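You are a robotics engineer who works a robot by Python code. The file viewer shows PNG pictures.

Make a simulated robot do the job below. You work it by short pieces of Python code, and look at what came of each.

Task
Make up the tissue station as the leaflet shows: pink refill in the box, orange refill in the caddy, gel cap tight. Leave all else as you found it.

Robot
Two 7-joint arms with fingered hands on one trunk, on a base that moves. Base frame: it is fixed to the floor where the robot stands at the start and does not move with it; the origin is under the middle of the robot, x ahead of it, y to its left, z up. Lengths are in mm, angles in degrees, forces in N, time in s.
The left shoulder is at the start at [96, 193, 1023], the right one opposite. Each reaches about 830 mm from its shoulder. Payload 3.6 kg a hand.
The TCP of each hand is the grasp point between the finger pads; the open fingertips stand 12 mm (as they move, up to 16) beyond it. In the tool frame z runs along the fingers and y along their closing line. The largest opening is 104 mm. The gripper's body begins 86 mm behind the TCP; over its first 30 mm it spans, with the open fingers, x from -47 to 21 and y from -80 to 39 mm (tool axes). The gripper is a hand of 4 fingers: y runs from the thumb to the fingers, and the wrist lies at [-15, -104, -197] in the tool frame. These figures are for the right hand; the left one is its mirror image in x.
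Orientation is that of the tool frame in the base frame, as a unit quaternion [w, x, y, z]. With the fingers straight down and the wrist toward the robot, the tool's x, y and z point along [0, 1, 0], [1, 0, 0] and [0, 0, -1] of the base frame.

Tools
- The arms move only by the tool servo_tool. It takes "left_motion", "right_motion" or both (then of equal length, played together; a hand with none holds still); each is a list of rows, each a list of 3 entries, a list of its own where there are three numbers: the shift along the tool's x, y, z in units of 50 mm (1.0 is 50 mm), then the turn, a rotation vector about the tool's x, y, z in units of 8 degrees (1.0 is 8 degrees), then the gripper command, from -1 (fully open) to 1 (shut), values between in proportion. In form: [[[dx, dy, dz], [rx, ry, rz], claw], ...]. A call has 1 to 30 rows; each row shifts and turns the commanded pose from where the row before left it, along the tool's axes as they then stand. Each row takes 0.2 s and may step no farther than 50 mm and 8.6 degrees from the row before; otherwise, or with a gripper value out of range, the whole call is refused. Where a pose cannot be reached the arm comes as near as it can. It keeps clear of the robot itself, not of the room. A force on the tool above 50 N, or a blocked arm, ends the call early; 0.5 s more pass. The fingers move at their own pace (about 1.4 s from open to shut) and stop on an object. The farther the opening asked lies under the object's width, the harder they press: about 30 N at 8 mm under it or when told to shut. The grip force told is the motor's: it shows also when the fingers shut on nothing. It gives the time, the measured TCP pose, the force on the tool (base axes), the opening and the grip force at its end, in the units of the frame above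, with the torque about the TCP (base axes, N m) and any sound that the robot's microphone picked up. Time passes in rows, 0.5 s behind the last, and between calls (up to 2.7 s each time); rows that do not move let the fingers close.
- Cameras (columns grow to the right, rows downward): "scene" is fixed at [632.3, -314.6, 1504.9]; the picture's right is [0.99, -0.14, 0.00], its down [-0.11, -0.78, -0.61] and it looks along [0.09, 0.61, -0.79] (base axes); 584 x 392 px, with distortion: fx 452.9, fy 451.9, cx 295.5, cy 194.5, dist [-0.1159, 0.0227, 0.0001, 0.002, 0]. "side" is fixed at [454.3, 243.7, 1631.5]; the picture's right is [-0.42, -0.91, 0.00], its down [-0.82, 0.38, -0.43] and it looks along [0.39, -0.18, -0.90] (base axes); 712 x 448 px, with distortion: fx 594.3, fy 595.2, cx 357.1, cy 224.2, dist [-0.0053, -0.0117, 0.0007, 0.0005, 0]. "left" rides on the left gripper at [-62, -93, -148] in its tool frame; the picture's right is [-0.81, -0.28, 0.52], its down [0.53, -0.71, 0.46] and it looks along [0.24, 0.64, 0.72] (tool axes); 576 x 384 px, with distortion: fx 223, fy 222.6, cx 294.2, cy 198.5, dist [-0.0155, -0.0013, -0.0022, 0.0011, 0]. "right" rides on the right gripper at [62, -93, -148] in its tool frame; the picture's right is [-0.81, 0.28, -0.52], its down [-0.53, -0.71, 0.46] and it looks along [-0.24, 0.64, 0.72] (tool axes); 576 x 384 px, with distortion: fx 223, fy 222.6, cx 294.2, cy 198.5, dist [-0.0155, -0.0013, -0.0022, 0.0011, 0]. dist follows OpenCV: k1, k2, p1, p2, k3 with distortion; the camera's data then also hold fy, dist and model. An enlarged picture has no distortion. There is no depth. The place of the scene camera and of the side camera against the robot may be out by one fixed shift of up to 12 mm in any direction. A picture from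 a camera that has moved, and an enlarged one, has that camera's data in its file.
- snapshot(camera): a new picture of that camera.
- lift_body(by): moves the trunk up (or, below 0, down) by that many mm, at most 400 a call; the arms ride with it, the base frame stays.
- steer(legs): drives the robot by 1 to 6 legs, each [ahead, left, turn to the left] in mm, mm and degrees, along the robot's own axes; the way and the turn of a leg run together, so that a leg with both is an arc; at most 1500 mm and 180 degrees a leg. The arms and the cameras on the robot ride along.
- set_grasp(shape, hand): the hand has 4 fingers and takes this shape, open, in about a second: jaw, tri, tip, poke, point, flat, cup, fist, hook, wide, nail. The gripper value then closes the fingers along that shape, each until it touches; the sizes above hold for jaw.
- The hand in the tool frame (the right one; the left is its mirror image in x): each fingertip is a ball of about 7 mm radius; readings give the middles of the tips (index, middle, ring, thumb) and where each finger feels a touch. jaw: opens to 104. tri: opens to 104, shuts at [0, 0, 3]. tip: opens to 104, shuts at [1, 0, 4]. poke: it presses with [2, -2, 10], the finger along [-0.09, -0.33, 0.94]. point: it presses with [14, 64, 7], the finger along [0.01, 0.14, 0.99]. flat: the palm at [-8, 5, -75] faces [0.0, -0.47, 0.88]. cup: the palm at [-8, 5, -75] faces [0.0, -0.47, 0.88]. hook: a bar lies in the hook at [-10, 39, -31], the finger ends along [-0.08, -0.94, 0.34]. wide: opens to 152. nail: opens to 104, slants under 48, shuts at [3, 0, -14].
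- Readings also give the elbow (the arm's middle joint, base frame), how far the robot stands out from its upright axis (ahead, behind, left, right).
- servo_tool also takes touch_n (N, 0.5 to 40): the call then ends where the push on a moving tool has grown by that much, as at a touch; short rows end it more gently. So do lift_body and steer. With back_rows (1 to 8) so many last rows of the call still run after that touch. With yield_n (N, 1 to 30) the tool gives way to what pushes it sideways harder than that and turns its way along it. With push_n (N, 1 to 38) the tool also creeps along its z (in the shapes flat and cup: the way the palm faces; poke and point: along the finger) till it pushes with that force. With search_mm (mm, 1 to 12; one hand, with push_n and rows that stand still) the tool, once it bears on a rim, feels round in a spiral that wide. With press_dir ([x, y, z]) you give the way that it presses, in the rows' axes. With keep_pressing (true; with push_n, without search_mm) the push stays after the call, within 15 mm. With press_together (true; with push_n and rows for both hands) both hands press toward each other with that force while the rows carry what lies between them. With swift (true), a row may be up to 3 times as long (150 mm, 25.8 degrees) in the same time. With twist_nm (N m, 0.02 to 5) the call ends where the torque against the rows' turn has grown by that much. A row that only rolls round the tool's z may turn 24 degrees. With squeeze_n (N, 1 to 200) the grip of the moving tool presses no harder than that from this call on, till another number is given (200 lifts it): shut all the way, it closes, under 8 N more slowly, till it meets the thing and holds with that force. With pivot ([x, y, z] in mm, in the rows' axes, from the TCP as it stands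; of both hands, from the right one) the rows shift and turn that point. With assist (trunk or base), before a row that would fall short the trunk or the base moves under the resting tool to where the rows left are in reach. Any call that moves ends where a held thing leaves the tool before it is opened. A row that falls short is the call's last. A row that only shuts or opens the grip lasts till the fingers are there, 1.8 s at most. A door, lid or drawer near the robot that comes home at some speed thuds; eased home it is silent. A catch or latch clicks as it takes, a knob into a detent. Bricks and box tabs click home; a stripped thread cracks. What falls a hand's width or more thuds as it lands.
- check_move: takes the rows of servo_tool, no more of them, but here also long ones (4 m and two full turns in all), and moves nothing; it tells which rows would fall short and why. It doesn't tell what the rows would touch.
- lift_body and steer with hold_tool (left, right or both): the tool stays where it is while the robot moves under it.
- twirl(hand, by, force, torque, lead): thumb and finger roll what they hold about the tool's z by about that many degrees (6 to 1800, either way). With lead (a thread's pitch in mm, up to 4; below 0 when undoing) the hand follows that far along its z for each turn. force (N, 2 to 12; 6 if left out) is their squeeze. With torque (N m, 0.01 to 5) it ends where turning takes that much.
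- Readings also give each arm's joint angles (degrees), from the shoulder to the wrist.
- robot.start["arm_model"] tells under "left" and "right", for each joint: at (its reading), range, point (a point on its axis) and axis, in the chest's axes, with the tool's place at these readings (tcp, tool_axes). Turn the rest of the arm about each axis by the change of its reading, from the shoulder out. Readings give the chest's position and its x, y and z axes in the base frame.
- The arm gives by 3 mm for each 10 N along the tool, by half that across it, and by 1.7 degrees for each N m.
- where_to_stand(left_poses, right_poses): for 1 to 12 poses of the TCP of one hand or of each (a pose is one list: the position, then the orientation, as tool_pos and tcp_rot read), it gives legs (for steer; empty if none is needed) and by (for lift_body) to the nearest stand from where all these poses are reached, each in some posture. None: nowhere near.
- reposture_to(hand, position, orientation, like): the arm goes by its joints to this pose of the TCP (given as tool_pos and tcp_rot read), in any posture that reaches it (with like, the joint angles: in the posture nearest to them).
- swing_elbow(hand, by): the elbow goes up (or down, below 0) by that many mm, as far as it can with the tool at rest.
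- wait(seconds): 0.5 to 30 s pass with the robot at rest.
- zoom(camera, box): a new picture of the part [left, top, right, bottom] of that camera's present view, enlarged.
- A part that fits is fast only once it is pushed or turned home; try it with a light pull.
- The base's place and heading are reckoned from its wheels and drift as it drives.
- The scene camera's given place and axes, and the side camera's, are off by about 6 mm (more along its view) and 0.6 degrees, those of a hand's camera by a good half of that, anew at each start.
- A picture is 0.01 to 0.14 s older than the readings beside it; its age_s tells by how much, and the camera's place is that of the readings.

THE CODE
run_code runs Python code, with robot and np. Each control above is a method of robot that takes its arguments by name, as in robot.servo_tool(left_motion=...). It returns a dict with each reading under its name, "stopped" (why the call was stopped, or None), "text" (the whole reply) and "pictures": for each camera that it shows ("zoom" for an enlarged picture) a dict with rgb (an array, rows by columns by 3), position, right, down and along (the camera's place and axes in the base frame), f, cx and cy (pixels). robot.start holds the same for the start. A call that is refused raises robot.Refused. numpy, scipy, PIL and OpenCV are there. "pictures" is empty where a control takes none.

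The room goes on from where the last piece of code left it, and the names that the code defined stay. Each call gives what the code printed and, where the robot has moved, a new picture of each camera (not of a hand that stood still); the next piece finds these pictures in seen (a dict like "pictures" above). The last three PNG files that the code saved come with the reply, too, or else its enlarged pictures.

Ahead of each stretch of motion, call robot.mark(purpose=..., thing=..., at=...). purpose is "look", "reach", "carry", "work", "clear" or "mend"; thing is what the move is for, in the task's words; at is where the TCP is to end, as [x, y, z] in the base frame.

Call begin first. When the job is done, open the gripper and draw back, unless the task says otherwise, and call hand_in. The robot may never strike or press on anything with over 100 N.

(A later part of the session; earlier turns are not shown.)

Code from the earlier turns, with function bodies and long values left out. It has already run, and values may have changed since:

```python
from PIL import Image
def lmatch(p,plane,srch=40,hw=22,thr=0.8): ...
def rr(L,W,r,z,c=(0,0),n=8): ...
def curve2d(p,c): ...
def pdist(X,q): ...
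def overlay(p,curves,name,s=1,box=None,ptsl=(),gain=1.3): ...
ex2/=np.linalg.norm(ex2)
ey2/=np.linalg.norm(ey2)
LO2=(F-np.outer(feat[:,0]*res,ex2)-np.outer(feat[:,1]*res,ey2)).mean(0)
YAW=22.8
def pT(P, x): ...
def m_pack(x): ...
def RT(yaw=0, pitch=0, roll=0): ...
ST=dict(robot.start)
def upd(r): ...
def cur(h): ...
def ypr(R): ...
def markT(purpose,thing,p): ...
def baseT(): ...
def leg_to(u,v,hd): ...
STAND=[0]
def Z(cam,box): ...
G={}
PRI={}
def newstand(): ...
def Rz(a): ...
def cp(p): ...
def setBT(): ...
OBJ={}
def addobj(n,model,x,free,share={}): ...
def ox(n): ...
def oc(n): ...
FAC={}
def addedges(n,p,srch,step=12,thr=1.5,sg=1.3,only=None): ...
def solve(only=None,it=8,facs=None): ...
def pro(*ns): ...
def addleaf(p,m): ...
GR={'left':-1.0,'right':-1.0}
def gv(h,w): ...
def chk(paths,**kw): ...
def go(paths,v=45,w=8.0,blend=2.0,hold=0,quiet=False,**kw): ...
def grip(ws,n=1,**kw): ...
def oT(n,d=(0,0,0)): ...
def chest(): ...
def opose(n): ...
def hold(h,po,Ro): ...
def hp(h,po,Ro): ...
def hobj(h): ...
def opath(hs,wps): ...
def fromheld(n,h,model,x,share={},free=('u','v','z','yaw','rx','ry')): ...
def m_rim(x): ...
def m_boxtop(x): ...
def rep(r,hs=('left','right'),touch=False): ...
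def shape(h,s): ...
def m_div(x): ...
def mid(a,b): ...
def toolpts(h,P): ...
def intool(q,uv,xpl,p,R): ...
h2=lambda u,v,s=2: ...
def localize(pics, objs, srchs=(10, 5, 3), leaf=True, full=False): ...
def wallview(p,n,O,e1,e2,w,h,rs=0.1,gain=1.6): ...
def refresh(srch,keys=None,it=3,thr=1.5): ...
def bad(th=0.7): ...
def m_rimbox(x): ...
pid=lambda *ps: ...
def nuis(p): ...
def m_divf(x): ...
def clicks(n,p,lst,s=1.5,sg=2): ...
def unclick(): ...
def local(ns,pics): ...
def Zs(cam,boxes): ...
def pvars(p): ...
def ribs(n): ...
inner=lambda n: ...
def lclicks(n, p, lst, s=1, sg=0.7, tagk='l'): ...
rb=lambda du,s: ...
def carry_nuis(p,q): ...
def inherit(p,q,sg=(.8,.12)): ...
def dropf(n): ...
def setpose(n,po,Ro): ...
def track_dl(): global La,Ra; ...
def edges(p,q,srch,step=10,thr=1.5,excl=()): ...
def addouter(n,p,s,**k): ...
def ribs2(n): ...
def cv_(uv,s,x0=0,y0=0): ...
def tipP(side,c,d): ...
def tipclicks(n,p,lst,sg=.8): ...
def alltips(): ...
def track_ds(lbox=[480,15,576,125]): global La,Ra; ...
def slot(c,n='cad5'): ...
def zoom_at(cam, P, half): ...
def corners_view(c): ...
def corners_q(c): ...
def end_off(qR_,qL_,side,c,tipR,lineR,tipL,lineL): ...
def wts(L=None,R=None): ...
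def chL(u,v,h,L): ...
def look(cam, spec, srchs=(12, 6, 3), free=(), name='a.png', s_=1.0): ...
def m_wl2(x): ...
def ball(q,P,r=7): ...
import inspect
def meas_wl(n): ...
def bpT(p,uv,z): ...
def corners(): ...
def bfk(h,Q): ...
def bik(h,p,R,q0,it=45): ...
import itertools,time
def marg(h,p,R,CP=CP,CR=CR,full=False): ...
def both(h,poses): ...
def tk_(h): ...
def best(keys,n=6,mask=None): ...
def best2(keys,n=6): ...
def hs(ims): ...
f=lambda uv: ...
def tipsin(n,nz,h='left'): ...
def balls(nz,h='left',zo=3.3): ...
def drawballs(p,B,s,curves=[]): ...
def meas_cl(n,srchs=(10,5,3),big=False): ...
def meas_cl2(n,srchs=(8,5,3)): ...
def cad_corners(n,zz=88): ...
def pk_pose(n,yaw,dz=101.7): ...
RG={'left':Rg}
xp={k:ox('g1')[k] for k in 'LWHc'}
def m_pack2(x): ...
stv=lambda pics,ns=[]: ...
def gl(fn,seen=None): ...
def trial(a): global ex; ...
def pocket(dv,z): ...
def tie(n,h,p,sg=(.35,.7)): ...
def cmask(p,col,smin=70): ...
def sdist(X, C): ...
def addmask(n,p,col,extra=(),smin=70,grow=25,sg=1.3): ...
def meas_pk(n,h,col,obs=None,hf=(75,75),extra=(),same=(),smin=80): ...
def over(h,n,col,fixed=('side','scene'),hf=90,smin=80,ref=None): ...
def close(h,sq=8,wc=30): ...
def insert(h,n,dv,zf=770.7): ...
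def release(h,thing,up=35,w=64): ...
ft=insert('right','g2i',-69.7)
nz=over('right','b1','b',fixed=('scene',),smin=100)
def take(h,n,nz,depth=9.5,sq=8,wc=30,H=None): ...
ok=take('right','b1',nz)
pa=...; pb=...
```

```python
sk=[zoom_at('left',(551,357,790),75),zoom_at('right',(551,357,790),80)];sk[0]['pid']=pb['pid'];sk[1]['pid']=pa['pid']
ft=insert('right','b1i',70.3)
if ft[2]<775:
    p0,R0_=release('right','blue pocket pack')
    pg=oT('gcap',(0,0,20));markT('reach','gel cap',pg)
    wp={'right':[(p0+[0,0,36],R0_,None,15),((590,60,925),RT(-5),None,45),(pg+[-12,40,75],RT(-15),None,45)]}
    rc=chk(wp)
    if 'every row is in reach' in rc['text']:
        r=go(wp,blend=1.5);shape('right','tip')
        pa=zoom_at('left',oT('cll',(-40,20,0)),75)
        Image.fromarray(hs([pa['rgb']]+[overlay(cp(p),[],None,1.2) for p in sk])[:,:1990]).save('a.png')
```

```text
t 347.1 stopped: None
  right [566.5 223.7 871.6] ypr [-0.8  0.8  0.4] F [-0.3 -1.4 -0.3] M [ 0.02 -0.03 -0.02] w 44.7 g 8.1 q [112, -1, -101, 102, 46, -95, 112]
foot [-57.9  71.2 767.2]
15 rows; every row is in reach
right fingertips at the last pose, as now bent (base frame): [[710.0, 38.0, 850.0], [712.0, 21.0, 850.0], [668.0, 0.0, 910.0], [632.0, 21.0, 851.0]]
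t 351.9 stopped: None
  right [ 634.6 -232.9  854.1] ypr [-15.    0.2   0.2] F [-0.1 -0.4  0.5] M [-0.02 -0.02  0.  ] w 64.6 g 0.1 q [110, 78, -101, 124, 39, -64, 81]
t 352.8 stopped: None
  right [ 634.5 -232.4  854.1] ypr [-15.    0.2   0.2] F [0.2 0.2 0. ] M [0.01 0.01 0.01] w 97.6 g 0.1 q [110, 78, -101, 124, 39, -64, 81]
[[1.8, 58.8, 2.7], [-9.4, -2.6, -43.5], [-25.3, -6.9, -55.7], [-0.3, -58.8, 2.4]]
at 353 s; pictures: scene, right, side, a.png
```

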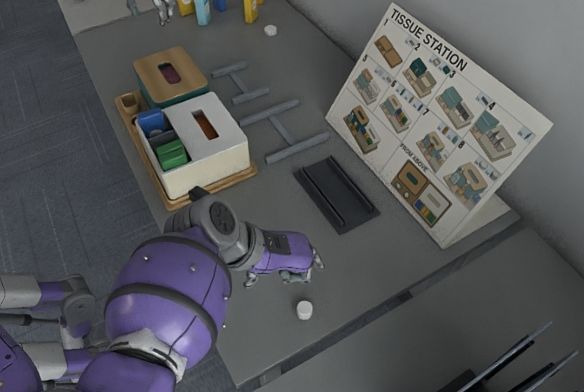

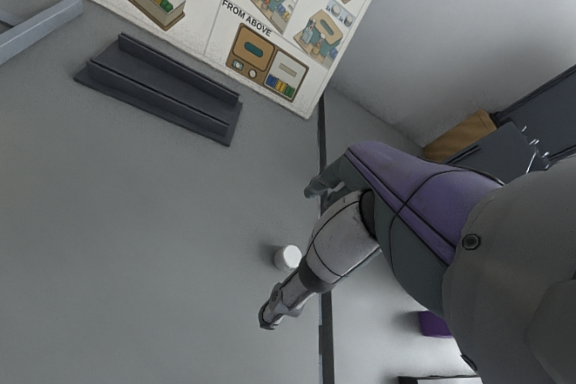

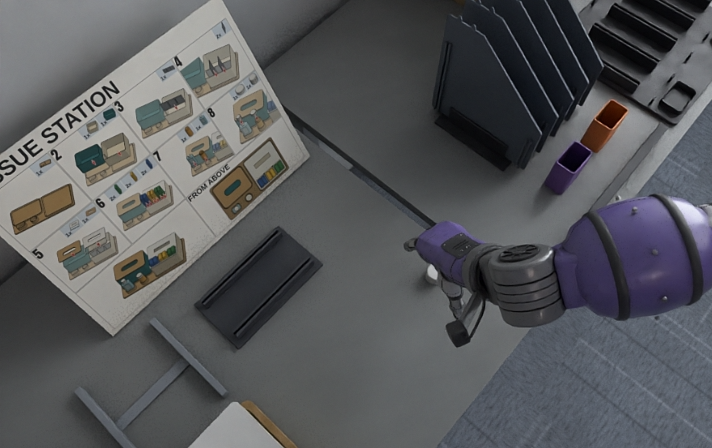

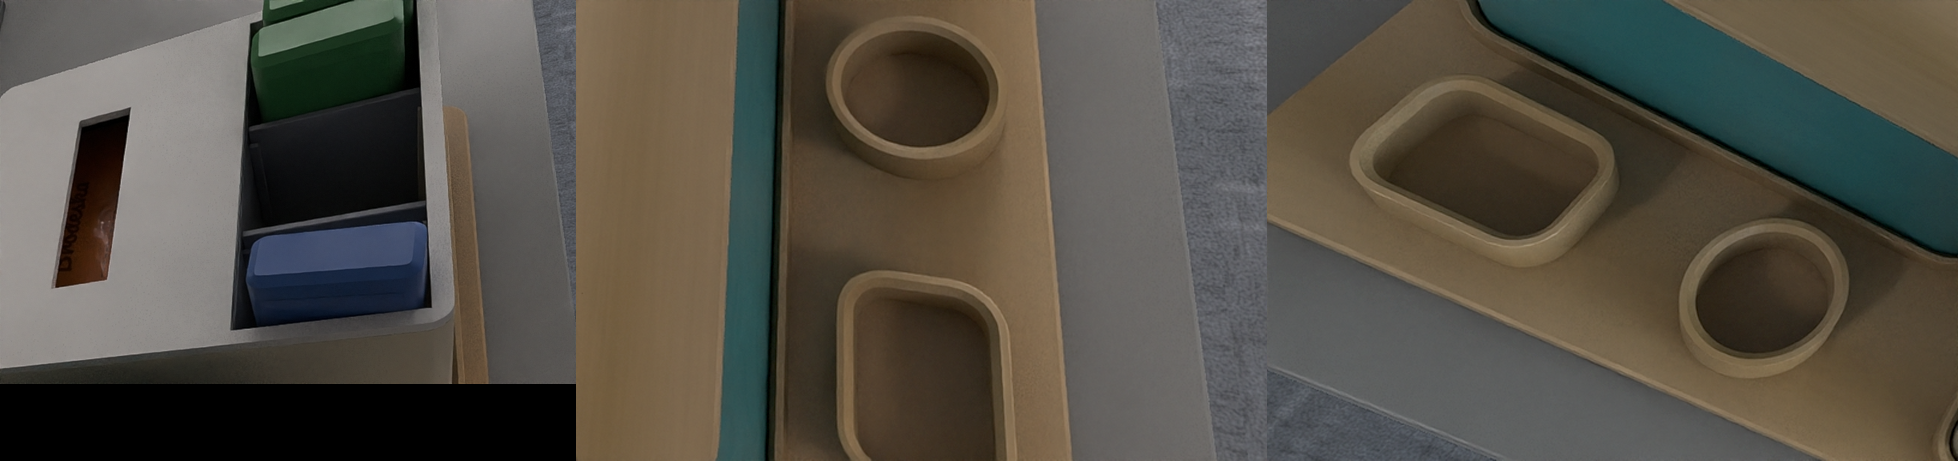

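```python
ps=look('right',[(oT('gcap',(0,0,10)),45,['gcap'])],srchs=(),name=None)
pa=ps[0];pa2=zoom_at('right',(960,-200,800),130);pa2['pid']=pa['pid'];m=lmatch(cp(pa2),(LO2,ex2,ey2),thr=0.75);print(len(m))
if len(m)>=10: addleaf(pa2,m);solve(local([],[pa]),it=3)
for s in(16,8,4,3): addedges('gcap',pa,s);solve(local([],[pa]),it=3)
nz=nuis(pa);print(nz.round(1));pS=zoom_at('scene',oT('gcap',(10,10,50)),60)
Image.fromarray(hs([drawballs(p,balls(nz,'right'),1.3,oc('gcap')) for p in(pa,pS)])).save('b.png')
def m_sk(x): return [('loop',pT(rr(x['L'],x['W'],min(x['r'],x['L']/2-.05,x['W']/2-.05),0),x))]
def m_skr(x): return [('loop',pT(rr(2*x['R'],2*x['R'],x['R']-.05,0),x))]
f_=lambda uv,x0:((np.array(uv)-[x0,0]+.5)/1.2-.5)
def tri2(a,b):
    A=[];B=[]
    for p,uv in(a,b):
        q=cp(p);d=q['along']+q['right']*(uv[0]-q['cx'])/q['f']+q['down']*(uv[1]-q['cy'])/q['f'];d/=np.linalg.norm(d);M=np.eye(3)-np.outer(d,d);A.append(M);B.append(M@q['position'])
    return Rz(-YAW)@np.linalg.solve(sum(A),sum(B))
print(tri2((sk[0],f_((917,88),576)),(sk[1],f_((1764,291),1267))))
```

```text
nuis [0. 0. 0.] [0. 0. 0.] []
22
[-2.7 -2.4 -1.3]
[549.20606459 315.60125513 788.35940605]
at 353 s; pictures: b.png
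```

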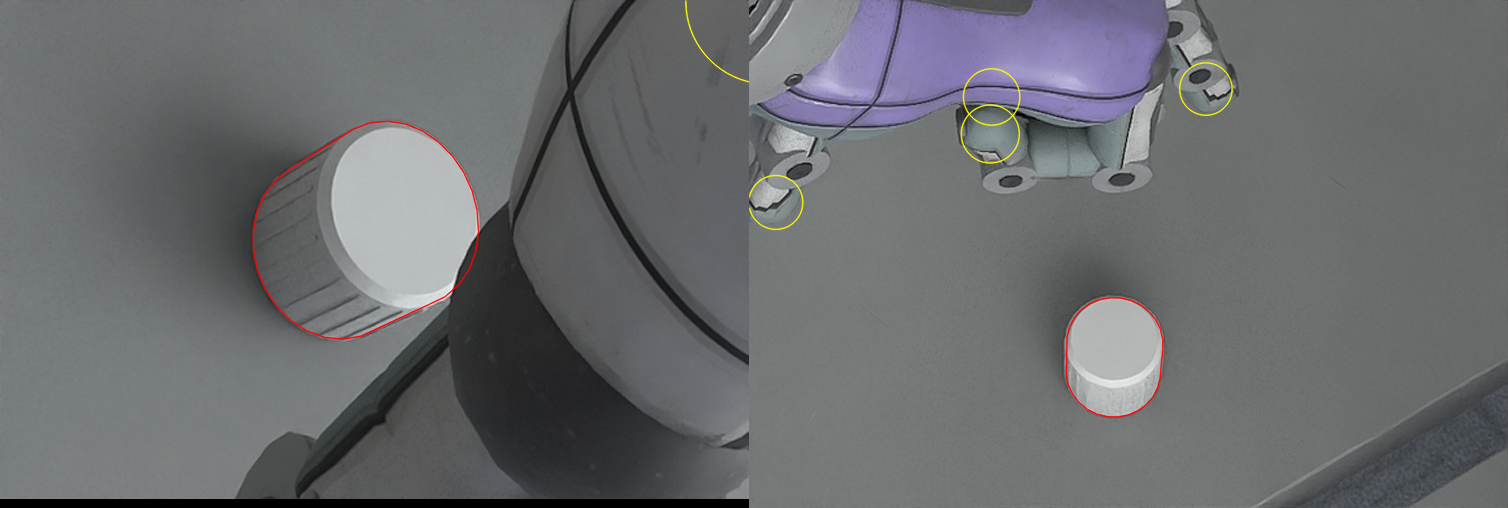

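```python
Rg=RT(-15);RG['right']=Rg;pg=oT('gcap',(0,0,13+6.3))-nz*[1,1,0.5]-Rg@[0.7,0,0]
r=go({'right':[(pg+[-2,6,32],Rg,48,28),(pg+[0,0,14],Rg,44,12),(pg,Rg,44,7)]},blend=1,hold=1)
def look_cap(n='gcap',h='right'):
    pa=zoom_at(h,oT(n,(0,0,10)),60);pa2=zoom_at(h,(960,-200,800),130);pa2['pid']=pa['pid'];m=lmatch(cp(pa2),(LO2,ex2,ey2),thr=0.75)
    if len(m)>=10: addleaf(pa2,m);solve(local([],[pa]),it=3)
    for s in(12,6,3): addedges(n,pa,s);solve(local([],[pa]),it=3)
    nz=nuis(pa);p,R=cur(h);T=tipsin(n,nz,h);print(len(m),nz.round(1),T[0],T[3],'centre in tool',(R.T@(oT(n)-p-nz)).round(1))
    fx=[zoom_at(c,oT(n,(0,0,15)),30) for c in('scene','side')]
    Image.fromarray(hs([drawballs(p,balls(nz,h),1.0,oc(n)) for p in[pa]+fx])).save('b.png');return nz
nz=look_cap()
```

```text
t 355.1 stopped: None
  right [ 650.8 -270.7  778. ] ypr [-15.    0.2   0.2] F [-1.7 -0.1  0. ] M [-0.01 -0.03  0.02] w 45.0 g 0.0 q [105, 76, -108, 111, 31, -50, 85]
6 [ 0.5 -1.1 -1.1] [31.9 -6.4 13. ] [-25.6   9.6  12.7] centre in tool [-1.8 -3.2 19.3]
at 355 s; pictures: scene, right, side, b.png
```

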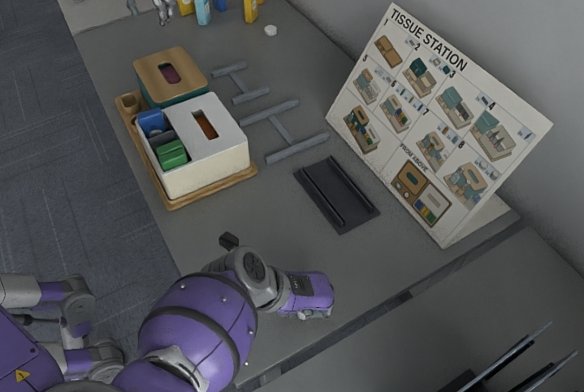

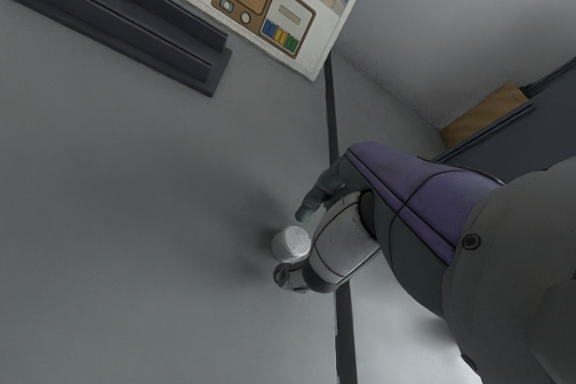

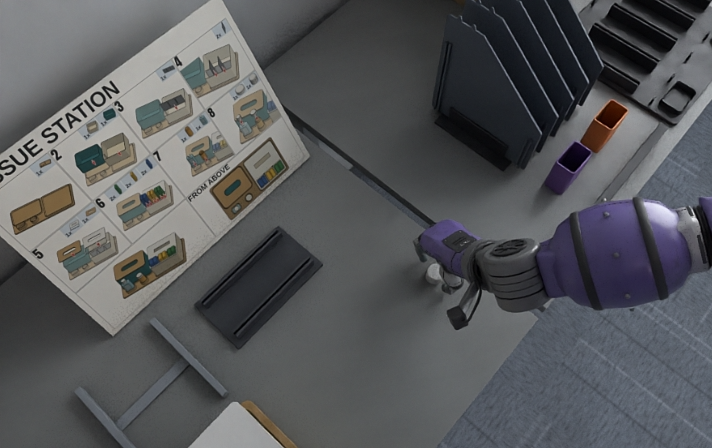

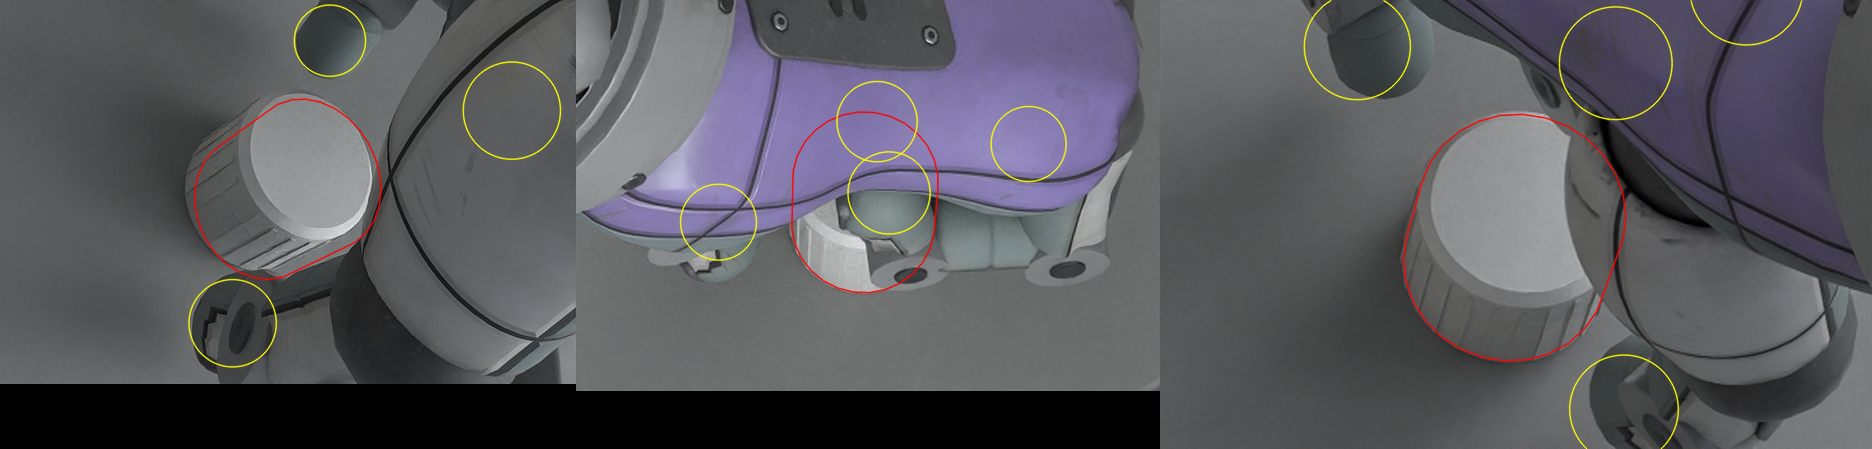

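```python
close('right',7,10)
p0,R0_=cur('right');hold('right',p0+R0_@[0.7,0,19.3],Rz(-15))
if 20<ST['right_width']<29:
    markT('carry','gel cap',(551,399,870))
    r=go({'right':[(p0+[0,0,14],R0_,None,8),(p0+[-15,30,110],RT(-5),None,35),((615,-110,965),RT(30),None,45)]},blend=1.5,quiet=True);rep(r,['right'],touch=True)
STD=np.array(list(itertools.product([175,200,225,250],np.arange(500,676,25),[-55,-47,-40,-33],[60,130,200])),float)
CH=[chL(*s) for s in STD];CP=np.array([c[0] for c in CH]);CR=np.array([c[1] for c in CH]);TK={}
tk_('left');TK['gcap-r']=np.max([marg('right',(551,399,865),RT(y),CP,CR) for y in(0,45,90)],0)
TK['pkYl']=both('left',[((569,139,872),RT(0)),((569,139,975),RT(0))])
best(['b2+l','y1+l','y2+l','pkBl','pkYl','gel+l','gel-l','pick+l','pick-l','pcap+l','gcap-r'],5);print()
best(['b2+l','y1+l','y2+l','pkBl','pkYl'],5)
pa=zoom_at('right',hobj('right')[0]+[0,0,10],60);Image.fromarray(pa['rgb']).save('a.png')
```

```text
t 356.4 stopped: None
  right [ 650.8 -270.7  778.1] ypr [-15.    0.2   0.2] F [-0.1 -0.3  0.8] M [0.   0.01 0.  ] w 23.6 g 7.9 q [105, 76, -108, 111, 31, -50, 85]
  > right_touch: [[0.4, 14.4, 3.8], -, -, [0.4, -13.2, 2.8]]
[[0.3, 17.6, 4.0], [-7.7, -3.8, -53.2], [-25.2, -7.4, -59.9], [0.3, -18.0, 3.2]]
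t 359.1 stopped: None
  right [ 615.9 -108.7  963.8] ypr [30.  -0.3 -0.3] F [-0.6 -0.2 -0.1] M [0.01 0.01 0.02] w 20.7 g 7.1 q [122, 73, -94, 129, 70, -58, 36]
  > right_touch: [[-0.3, 13.7, 3.5], -, -, [-0.3, -14.3, 2.7]]
[175, 625, -47, 60] 11.0 {'b2+l': 23, 'y1+l': 18, 'y2+l': 22, 'pkBl': 15, 'pkYl': 13, 'gel+l': 12, 'gel-l': 11, 'pick+l': 17, 'pick-l': 25, 'pcap+l': 36, 'gcap-r': 37}
[175, 650, -47, 60] 10.4 {'b2+l': 26, 'y1+l': 17, 'y2+l': 26, 'pkBl': 14, 'pkYl': 10, 'gel+l': 10, 'gel-l': 14, 'pick+l': 18, 'pick-l': 30, 'pcap+l': 31, 'gcap-r': 41}
[175, 675, -55, 60] 9.8 {'b2+l': 32, 'y1+l': 17, 'y2+l': 19, 'pkBl': 11, 'pkYl': 9, 'gel+l': 13, 'gel-l': 13, 'pick+l': 24, 'pick-l': 28, 'pcap+l': 36, 'gcap-r': 33}
[200, 675, -55, 60] 9.7 {'b2+l': 33, 'y1+l': 15, 'y2+l': 17, 'pkBl': 10, 'pkYl': 9, 'gel+l': 9, 'gel-l': 9, 'pick+l': 40, 'pick-l': 25, 'pcap+l': 43, 'gcap-r': 38}
[200, 650, -47, 60] 8.6 {'b2+l': 31, 'y1+l': 15, 'y2+l': 24, 'pkBl': 15, 'pkYl': 8, 'gel+l': 8, 'gel-l': 11, 'pick+l': 36, 'pick-l': 27, 'pcap+l': 44, 'gcap-r': 37}

[200, 550, -40, 60] 14.8 {'b2+l': 23, 'y1+l': 18, 'y2+l': 17, 'pkBl': 14, 'pkYl': 15}
[200, 600, -47, 60] 14.5 {'b2+l': 31, 'y1+l': 17, 'y2+l': 16, 'pkBl': 14, 'pkYl': 14}
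[200, 575, -40, 60] 14.4 {'b2+l': 23, 'y1+l': 17, 'y2+l': 22, 'pkBl': 15, 'pkYl': 14}
[225, 550, -40, 60] 14.3 {'b2+l': 26, 'y1+l': 17, 'y2+l': 16, 'pkBl': 14, 'pkYl': 14}
[175, 600, -47, 60] 13.9 {'b2+l': 18, 'y1+l': 19, 'y2+l': 18, 'pkBl': 14, 'pkYl': 13}
at 359 s; pictures: scene, right, side, a.png
```

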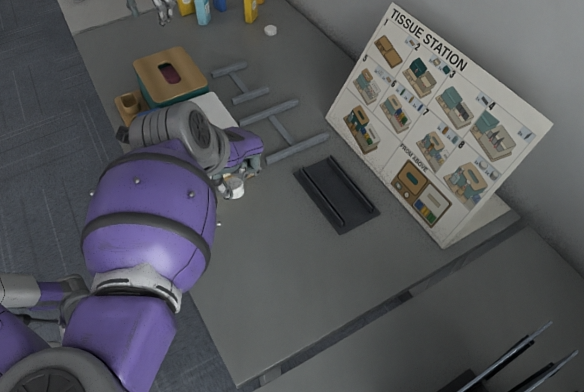

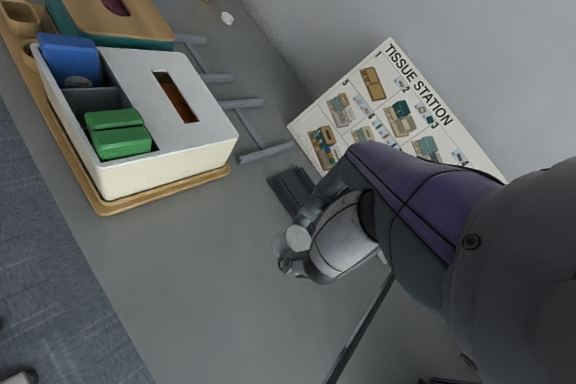

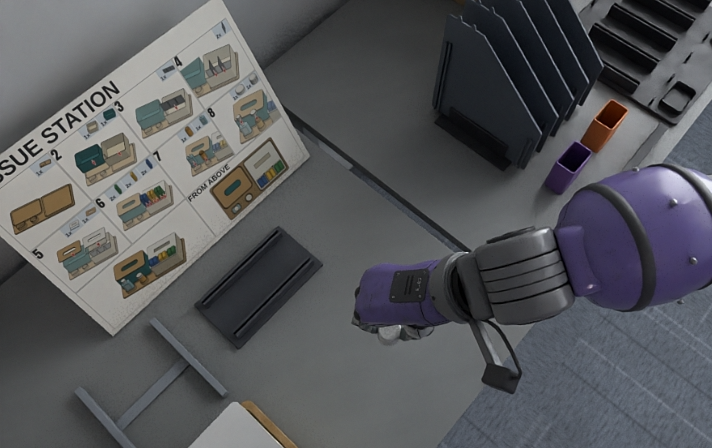

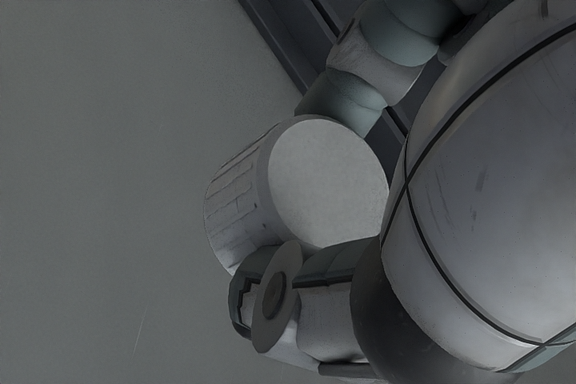

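```python
pS=Z('scene',[0,0,240,161])
for uv in[(0,0),(0,380),(150,0)]: print(uv,bpT(pS,uv,0).round())
pl=robot.snapshot(camera='left')['pictures']['left']['rgb']
st=robot.start['pictures'];print(list(st))
Image.fromarray(np.vstack([hs([overlay(cp(pS),[],None,1,gain=1.5)[:384,:576],pl]),hs([st['left']['rgb'],st['right']['rgb']])])).save('a.png')
```

```text
(0, 0) [ 149. 2995.    0.]
(0, 380) [ -58. 1370.    0.]
(150, 0) [ 529. 2778.    0.]
['scene', 'right', 'left', 'side']
at 359 s; pictures: a.png
```

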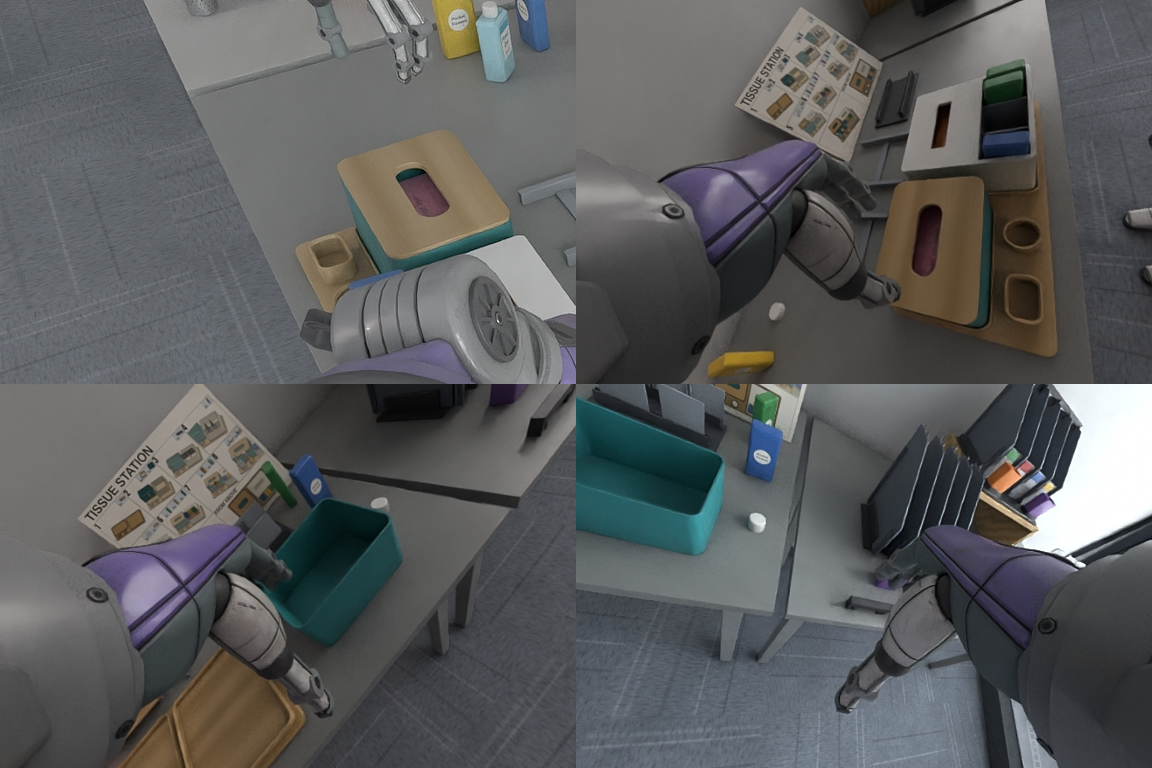

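```python
print('pen cup',bpT(pS,(200,12),757).round())
markT('reach','blue pocket pack',oT('b2',(0,0,102)))
lg=leg_to(195,595,-43);print(lg)
r=robot.steer(legs=[lg]);rep(r);newstand();setBT();print(baseT())
if not r.get('stopped'):
    r=robot.lift_body(by=-50);rep(r,touch=True);print(ST['trunk travel left (down, up)'])
ims=[robot.snapshot(camera=c)['pictures'][c]['rgb'] for c in ['left','right']];Image.fromarray(np.hstack(ims)).save('a.png')
```

```text
pen cup [ 554. 1045.  757.]
[-128.1, 544.2, -47.7]
t 364.5 stopped: None
  left [800.1 458.8 985.8] ypr [-1.018e+02 -1.000e-01  0.000e+00] F [ 0.8 -0.5 -0.2] M [0.   0.01 0.  ] w 63.7 g 0.0 q [120, 67, -87, 87, 115, -66, -44]
  right [405.3 139.  964.6] ypr [-17.3  -0.    0. ] F [-0.1 -1.  -1. ] M [-0.02 -0.02  0.02] w 19.9 g 7.0 q [122, 73, -94, 129, 70, -58, 36]
(np.float64(197.16063830458037), np.float64(605.0938793515597), np.float64(-42.603128347193085))
t 365.7 stopped: None
  left [800.1 461.2 936.5] ypr [-1.015e+02 -1.000e-01  1.000e-01] F [-0.4  0.4  0.7] M [-0.02 -0.    0.02] w 63.7 g 0.0 q [88, 60, -37, 90, 96, -83, -38]
  right [403.8 140.4 916. ] ypr [-17.3   0.1  -0.1] F [-0.5  1.2 -0.7] M [-0.01  0.01  0.01] w 20.9 g 6.6 q [85, 70, -47, 130, 66, -71, 31]
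  > right_touch: [[-0.6, 13.1, 4.5], -, -, [-0.7, -13.7, 3.4]]
[-343.0, 193.0]
at 366 s; pictures: scene, right, left, side, a.png
```

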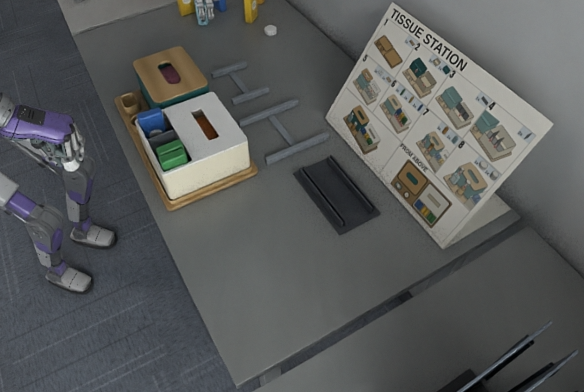

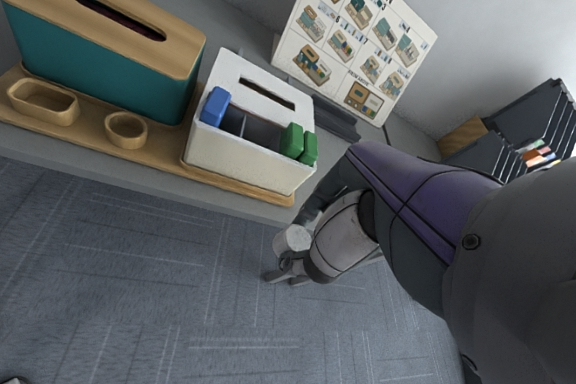

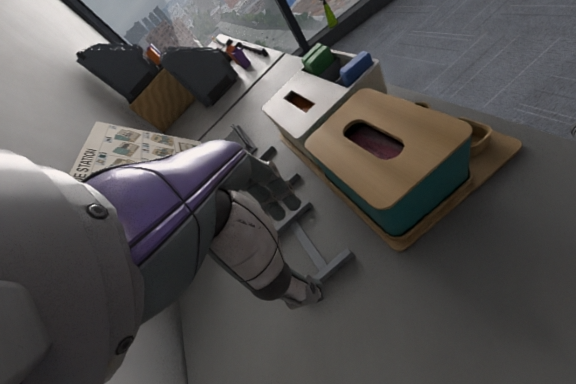

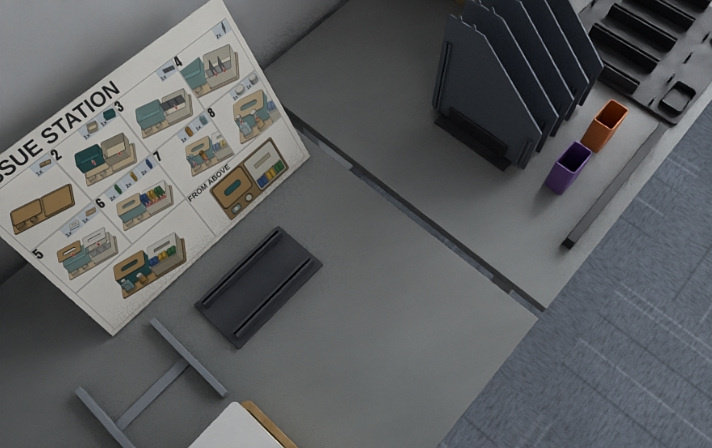

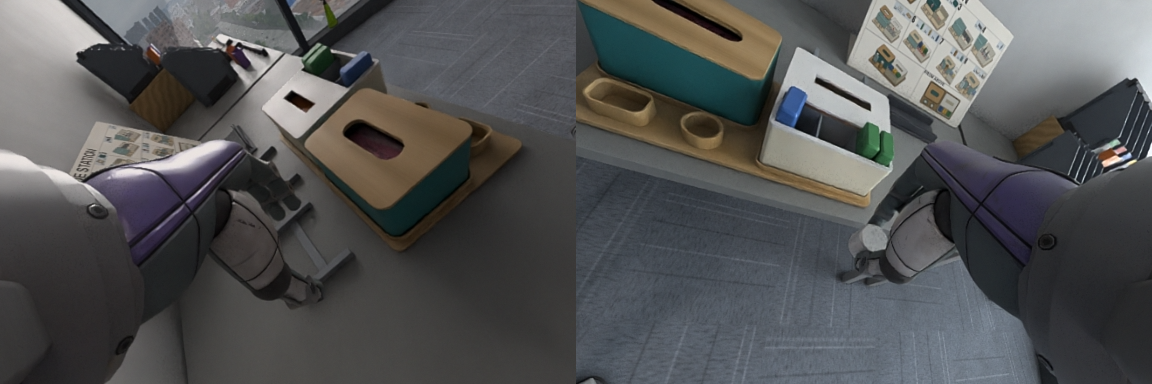

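```python
pR1=zoom_at('right',(620,220,850),170);pR2=zoom_at('right',(1020,-80,880),100);pR2['pid']=pR1['pid']
pL1=zoom_at('left',(640,280,850),130)
al=oc('cll')+oc('wll')
Image.fromarray(hs([overlay(cp(p),al,None,1.5) for p in (pR1,pL1)])).save('b.png')
for s in(20,12,6,3):
    for p in(pR1,pL1): addedges('cll',p,s);addedges('wll',p,s)
    solve((lambda v:v.startswith(f'st{STAND[0]}.')) if s>8 else stv([pR1,pL1]),it=4)
m=lmatch(cp(pR2),(LO2,ex2,ey2),thr=0.75);print(len(m))
if len(m)>=10: addleaf(pR2,m)
solve(stv([pR1,pL1]),it=4);setBT();print(baseT(),nuis(pR1).round(1),nuis(pL1).round(1))
print([(k[0],len(F['r']),round(float((abs(F['r'])<1).mean()),2)) for k,F in FAC.items() if any(F.get('p') is p for p in (pR2,pR1,pL1))])
Image.fromarray(hs([overlay(cp(p),oc('cll')+oc('wll'),None,1.5) for p in (pR1,pL1)])).save('a.png')
```

```text
63
(np.float64(192.3448407417146), np.float64(604.1818185077059), np.float64(-43.626967627890345)) [-0.   0.  -1.9] [-0.1 -0.   0.2]
[('cll', 107, 0.96), ('wll', 60, 1.0), ('cll', 99, 0.85), ('wll', 96, 0.91), ('leaf', 126, 1.0)]
at 366 s; pictures: b.png, a.png
```

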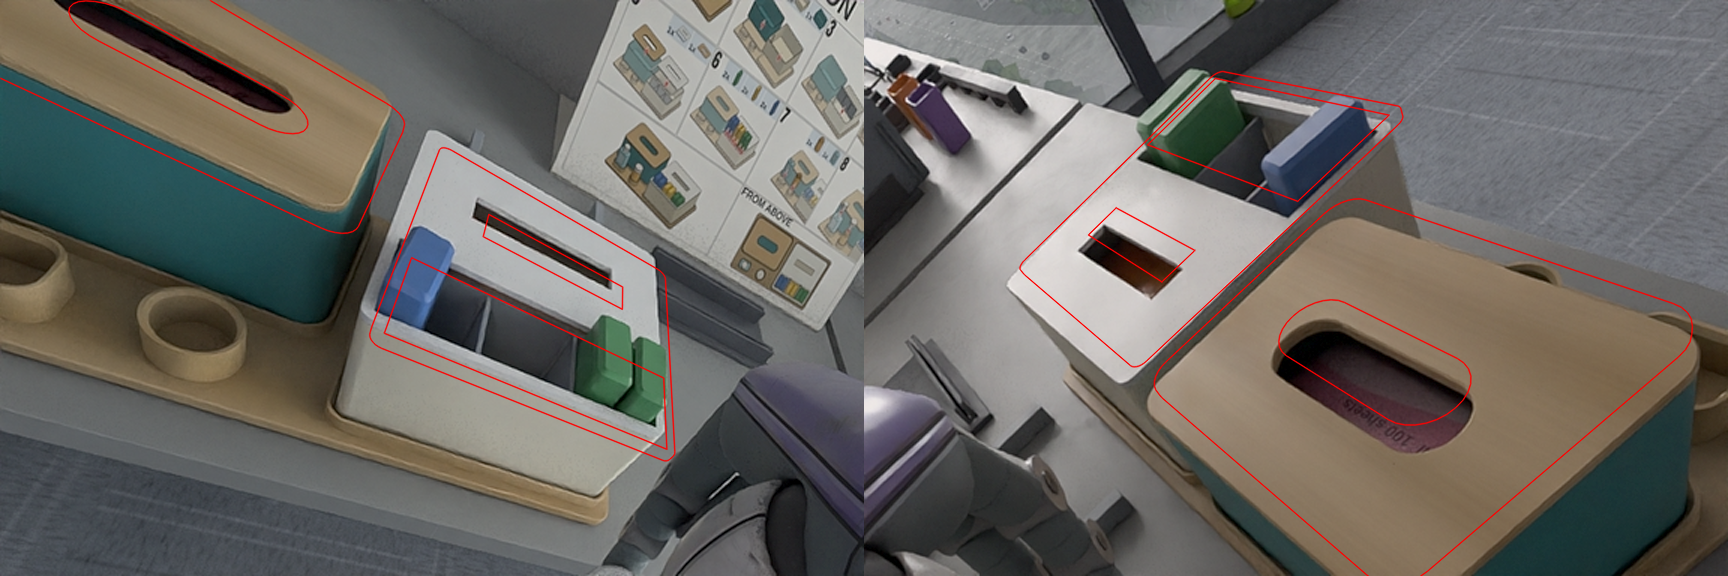

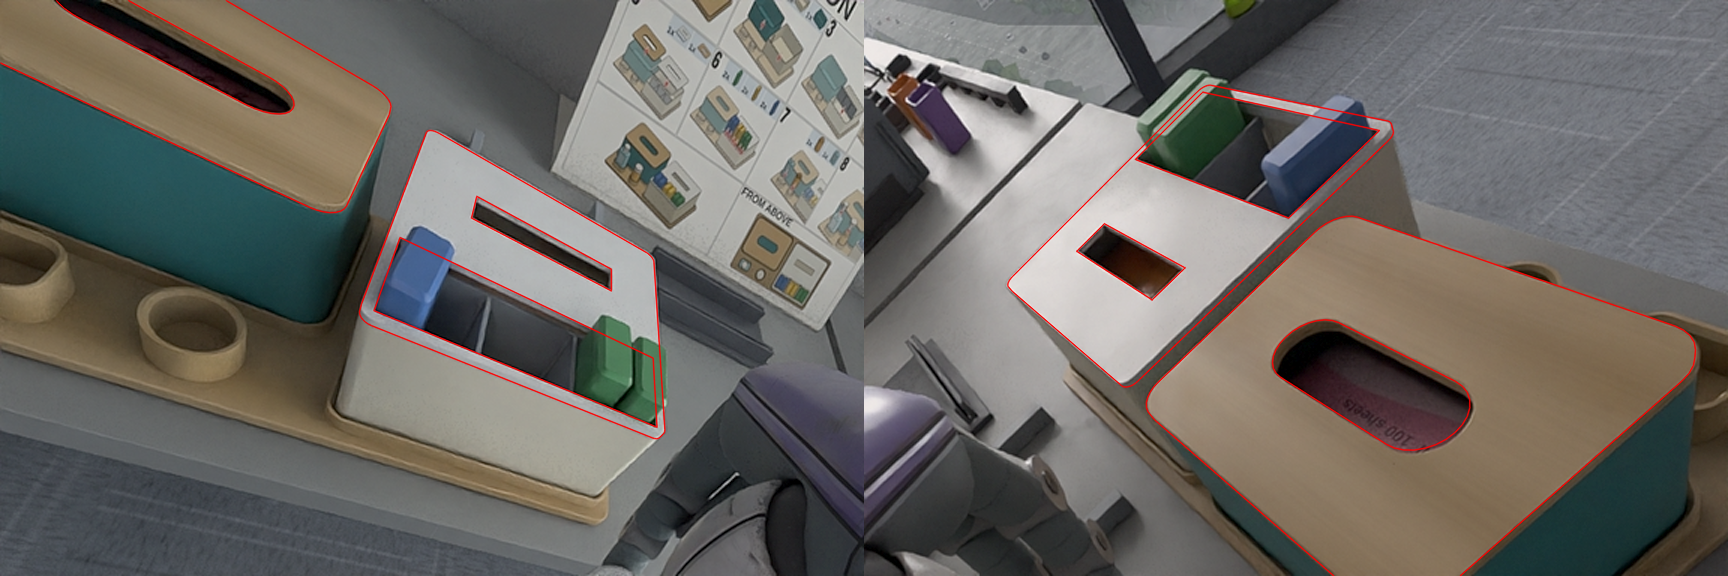

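```python
sk3=zoom_at('right',(551,357,785),85);sk3['pid']=pR1['pid'];SK=sk+[sk3]
addobj('skp',m_skr,dict(u=549.2,v=315.6,z=788.4,yaw=0,R=21.5),['u','v','z','R'])
addobj('skg',m_sk,dict(u=549.2,v=399,z=788.4,yaw=0,L=38,W=55,r=12),['u','v','L','W','r'],{'z':'skp.z'})
Image.fromarray(np.vstack([hs([overlay(cp(p),oc('skp')+oc('skg'),None,1.5,gain=1.7) for p in ps_])[:,:1728] for ps_ in[SK[:2],SK[1:]]])).save('a.png')
```

```text
at 366 s; pictures: a.png
```

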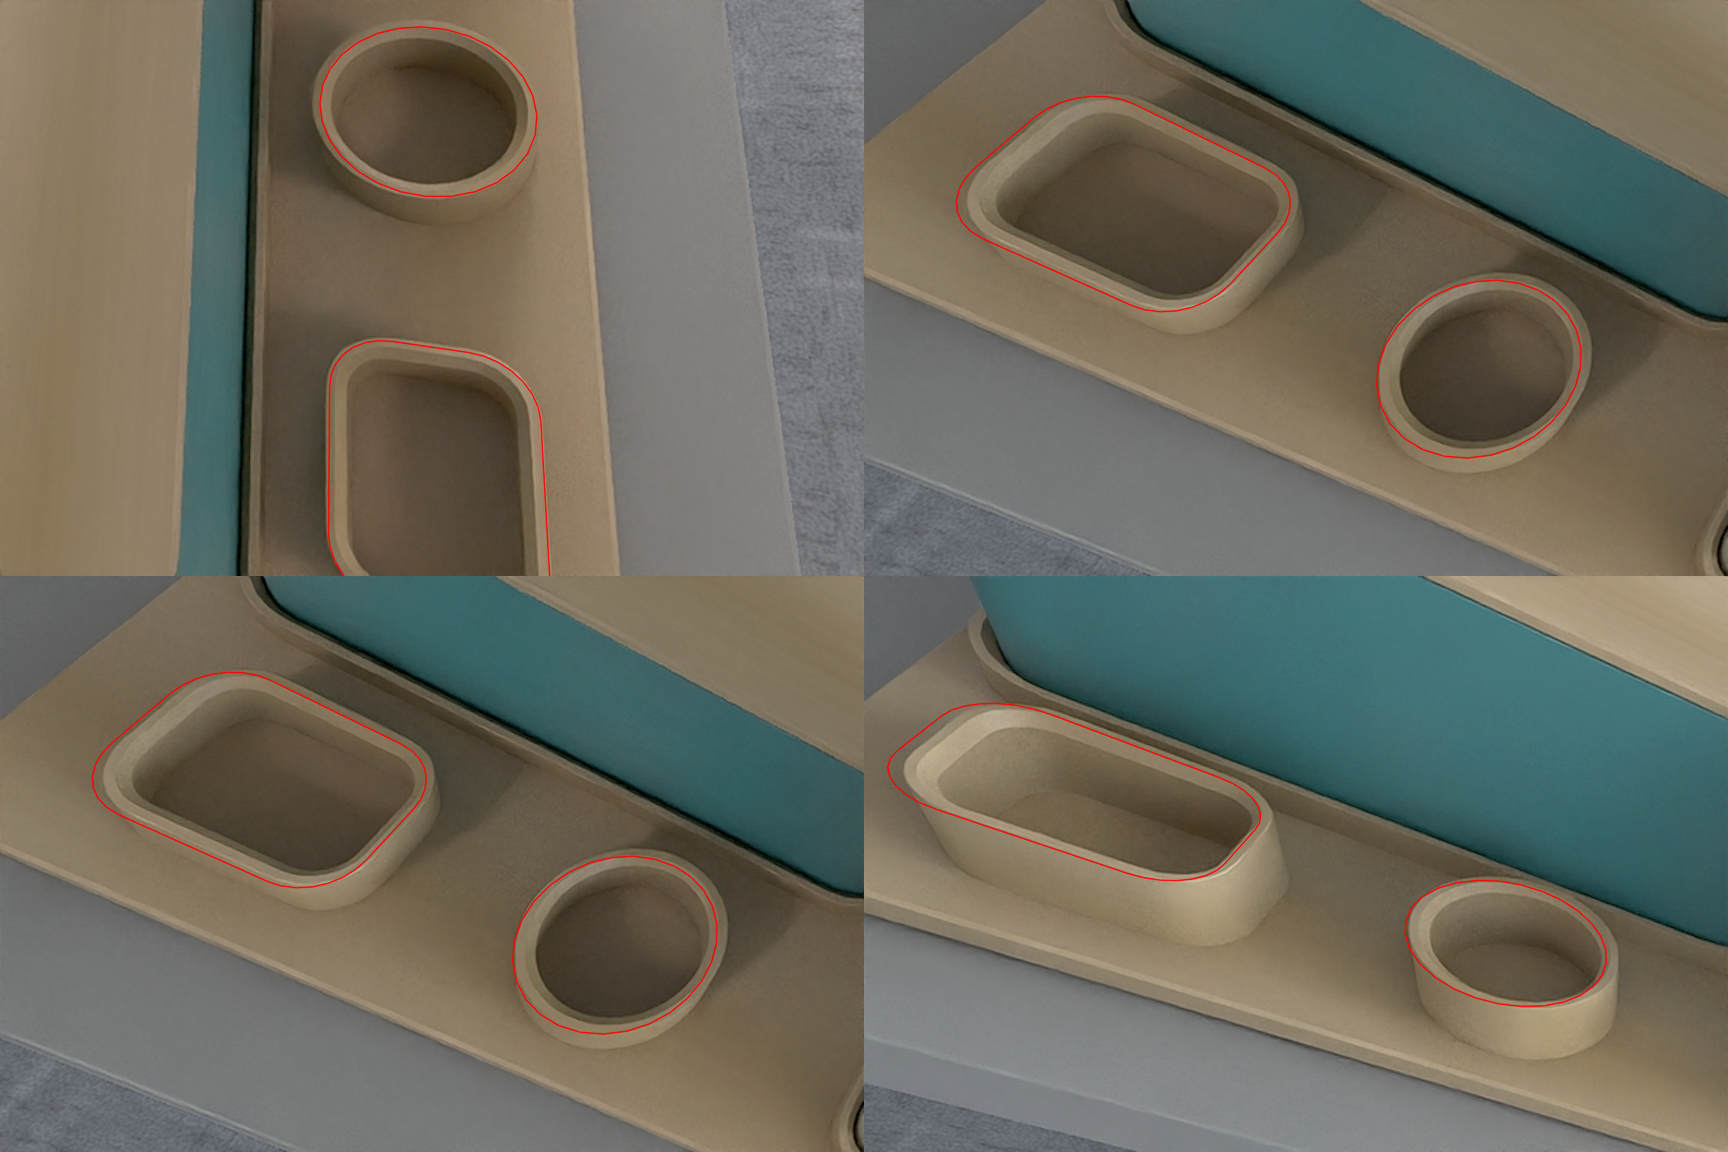

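```python
def cclicks(n,p,uvs,s=1.5,x0=(0,0),ci=0,sg=1.0):
    X=(np.array(uvs,float)-x0+.5)/s-.5
    FAC[(n+'_c%d'%ci,id(p))]=dict(v=pvars(p)+list(OBJ[n]['var'].values()),f=lambda:pdist(X,curve2d(cp(p),oc(n)[ci]))/sg,p=p,fs=3)
cclicks('skp',SK[0],[(312,103),(415,19),(537,118),(435,199)])
cclicks('skp',SK[1],[(1378,380),(1500,272),(1591,355),(1467,459)],x0=(864,0))
cclicks('skp',SK[2],[(1408,930),(1485,877),(1617,958),(1535,1008)],x0=(864,576))
cclicks('skg',SK[0],[(326,450),(420,341),(545,500),(326,520)])
cclicks('skg',SK[1],[(966,200),(1010,149),(1105,95),(1200,131),(1298,200),(1255,262),(1172,311),(1070,276)],x0=(864,0))
cclicks('skg',SK[2],[(903,770),(1005,708),(1130,735),(1275,820),(1185,882),(1040,842),(935,730)],x0=(864,576))
solve(local(['skp','skg'],[]),it=6);pro('skp','skg')
Image.fromarray(hs([overlay(cp(p),oc('skp')+oc('skg'),None,1.1,gain=1.7) for p in SK])).save('a.png')
def standing(n,col,u,v,pics,same=(),smin=90):
    addobj(n,m_pack,dict(xp,u=u,v=v,z=770.7,yaw=0,rx=0,ry=0),['u','v','yaw','z','rx','ry'])
    for k,sg in(('z',.3),('rx',.15),('ry',.15)): PRI[n+'.'+k]=(G[n+'.'+k],sg)
    for g in(20,8):
        for p in pics: addmask(n,p,col,same,smin,g)
        solve(local([n],[]),it=6)
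    pro(n);print((oT(n)-oT('cll')).round(1))
pb=zoom_at('right',(569,200,865),45);pb['pid']=pR1['pid'];pa=zoom_at('left',(569,200,865),35);pa['pid']=pL1['pid'];pS=zoom_at('scene',(569,170,865),40)
standing('b1f','b',567,222,[pa,pb,pS])
Image.fromarray(hs([overlay(cp(p),oc('b1f')+oc('cll'),None,1.1) for p in (pa,pb,pS)])).save('b.png')
```

```text
skp {'u': '550.2±0.2', 'v': '314.6±0.2', 'z': '788.5±0.3', 'R': '22.6±0.1'} []
skg {'u': '549.7±0.1', 'v': '397.5±0.1', 'L': '38.6±0.2', 'W': '54.2±0.3', 'r': '11.8±0.5', 'z': '788.5±0.3'} []
b1f {'u': '565.6±0.2', 'v': '220.9±0.2', 'yaw': '-6.0±0.1', 'z': '771.6±0.1', 'rx': '0.0±0.1', 'ry': '-0.1±0.1'} [('le', 29, 0.59), ('ri', 61, 0.72), ('sc', 59, 0.71)]
[-59.4  69.5 -83.1]
at 366 s; pictures: a.png, b.png
```

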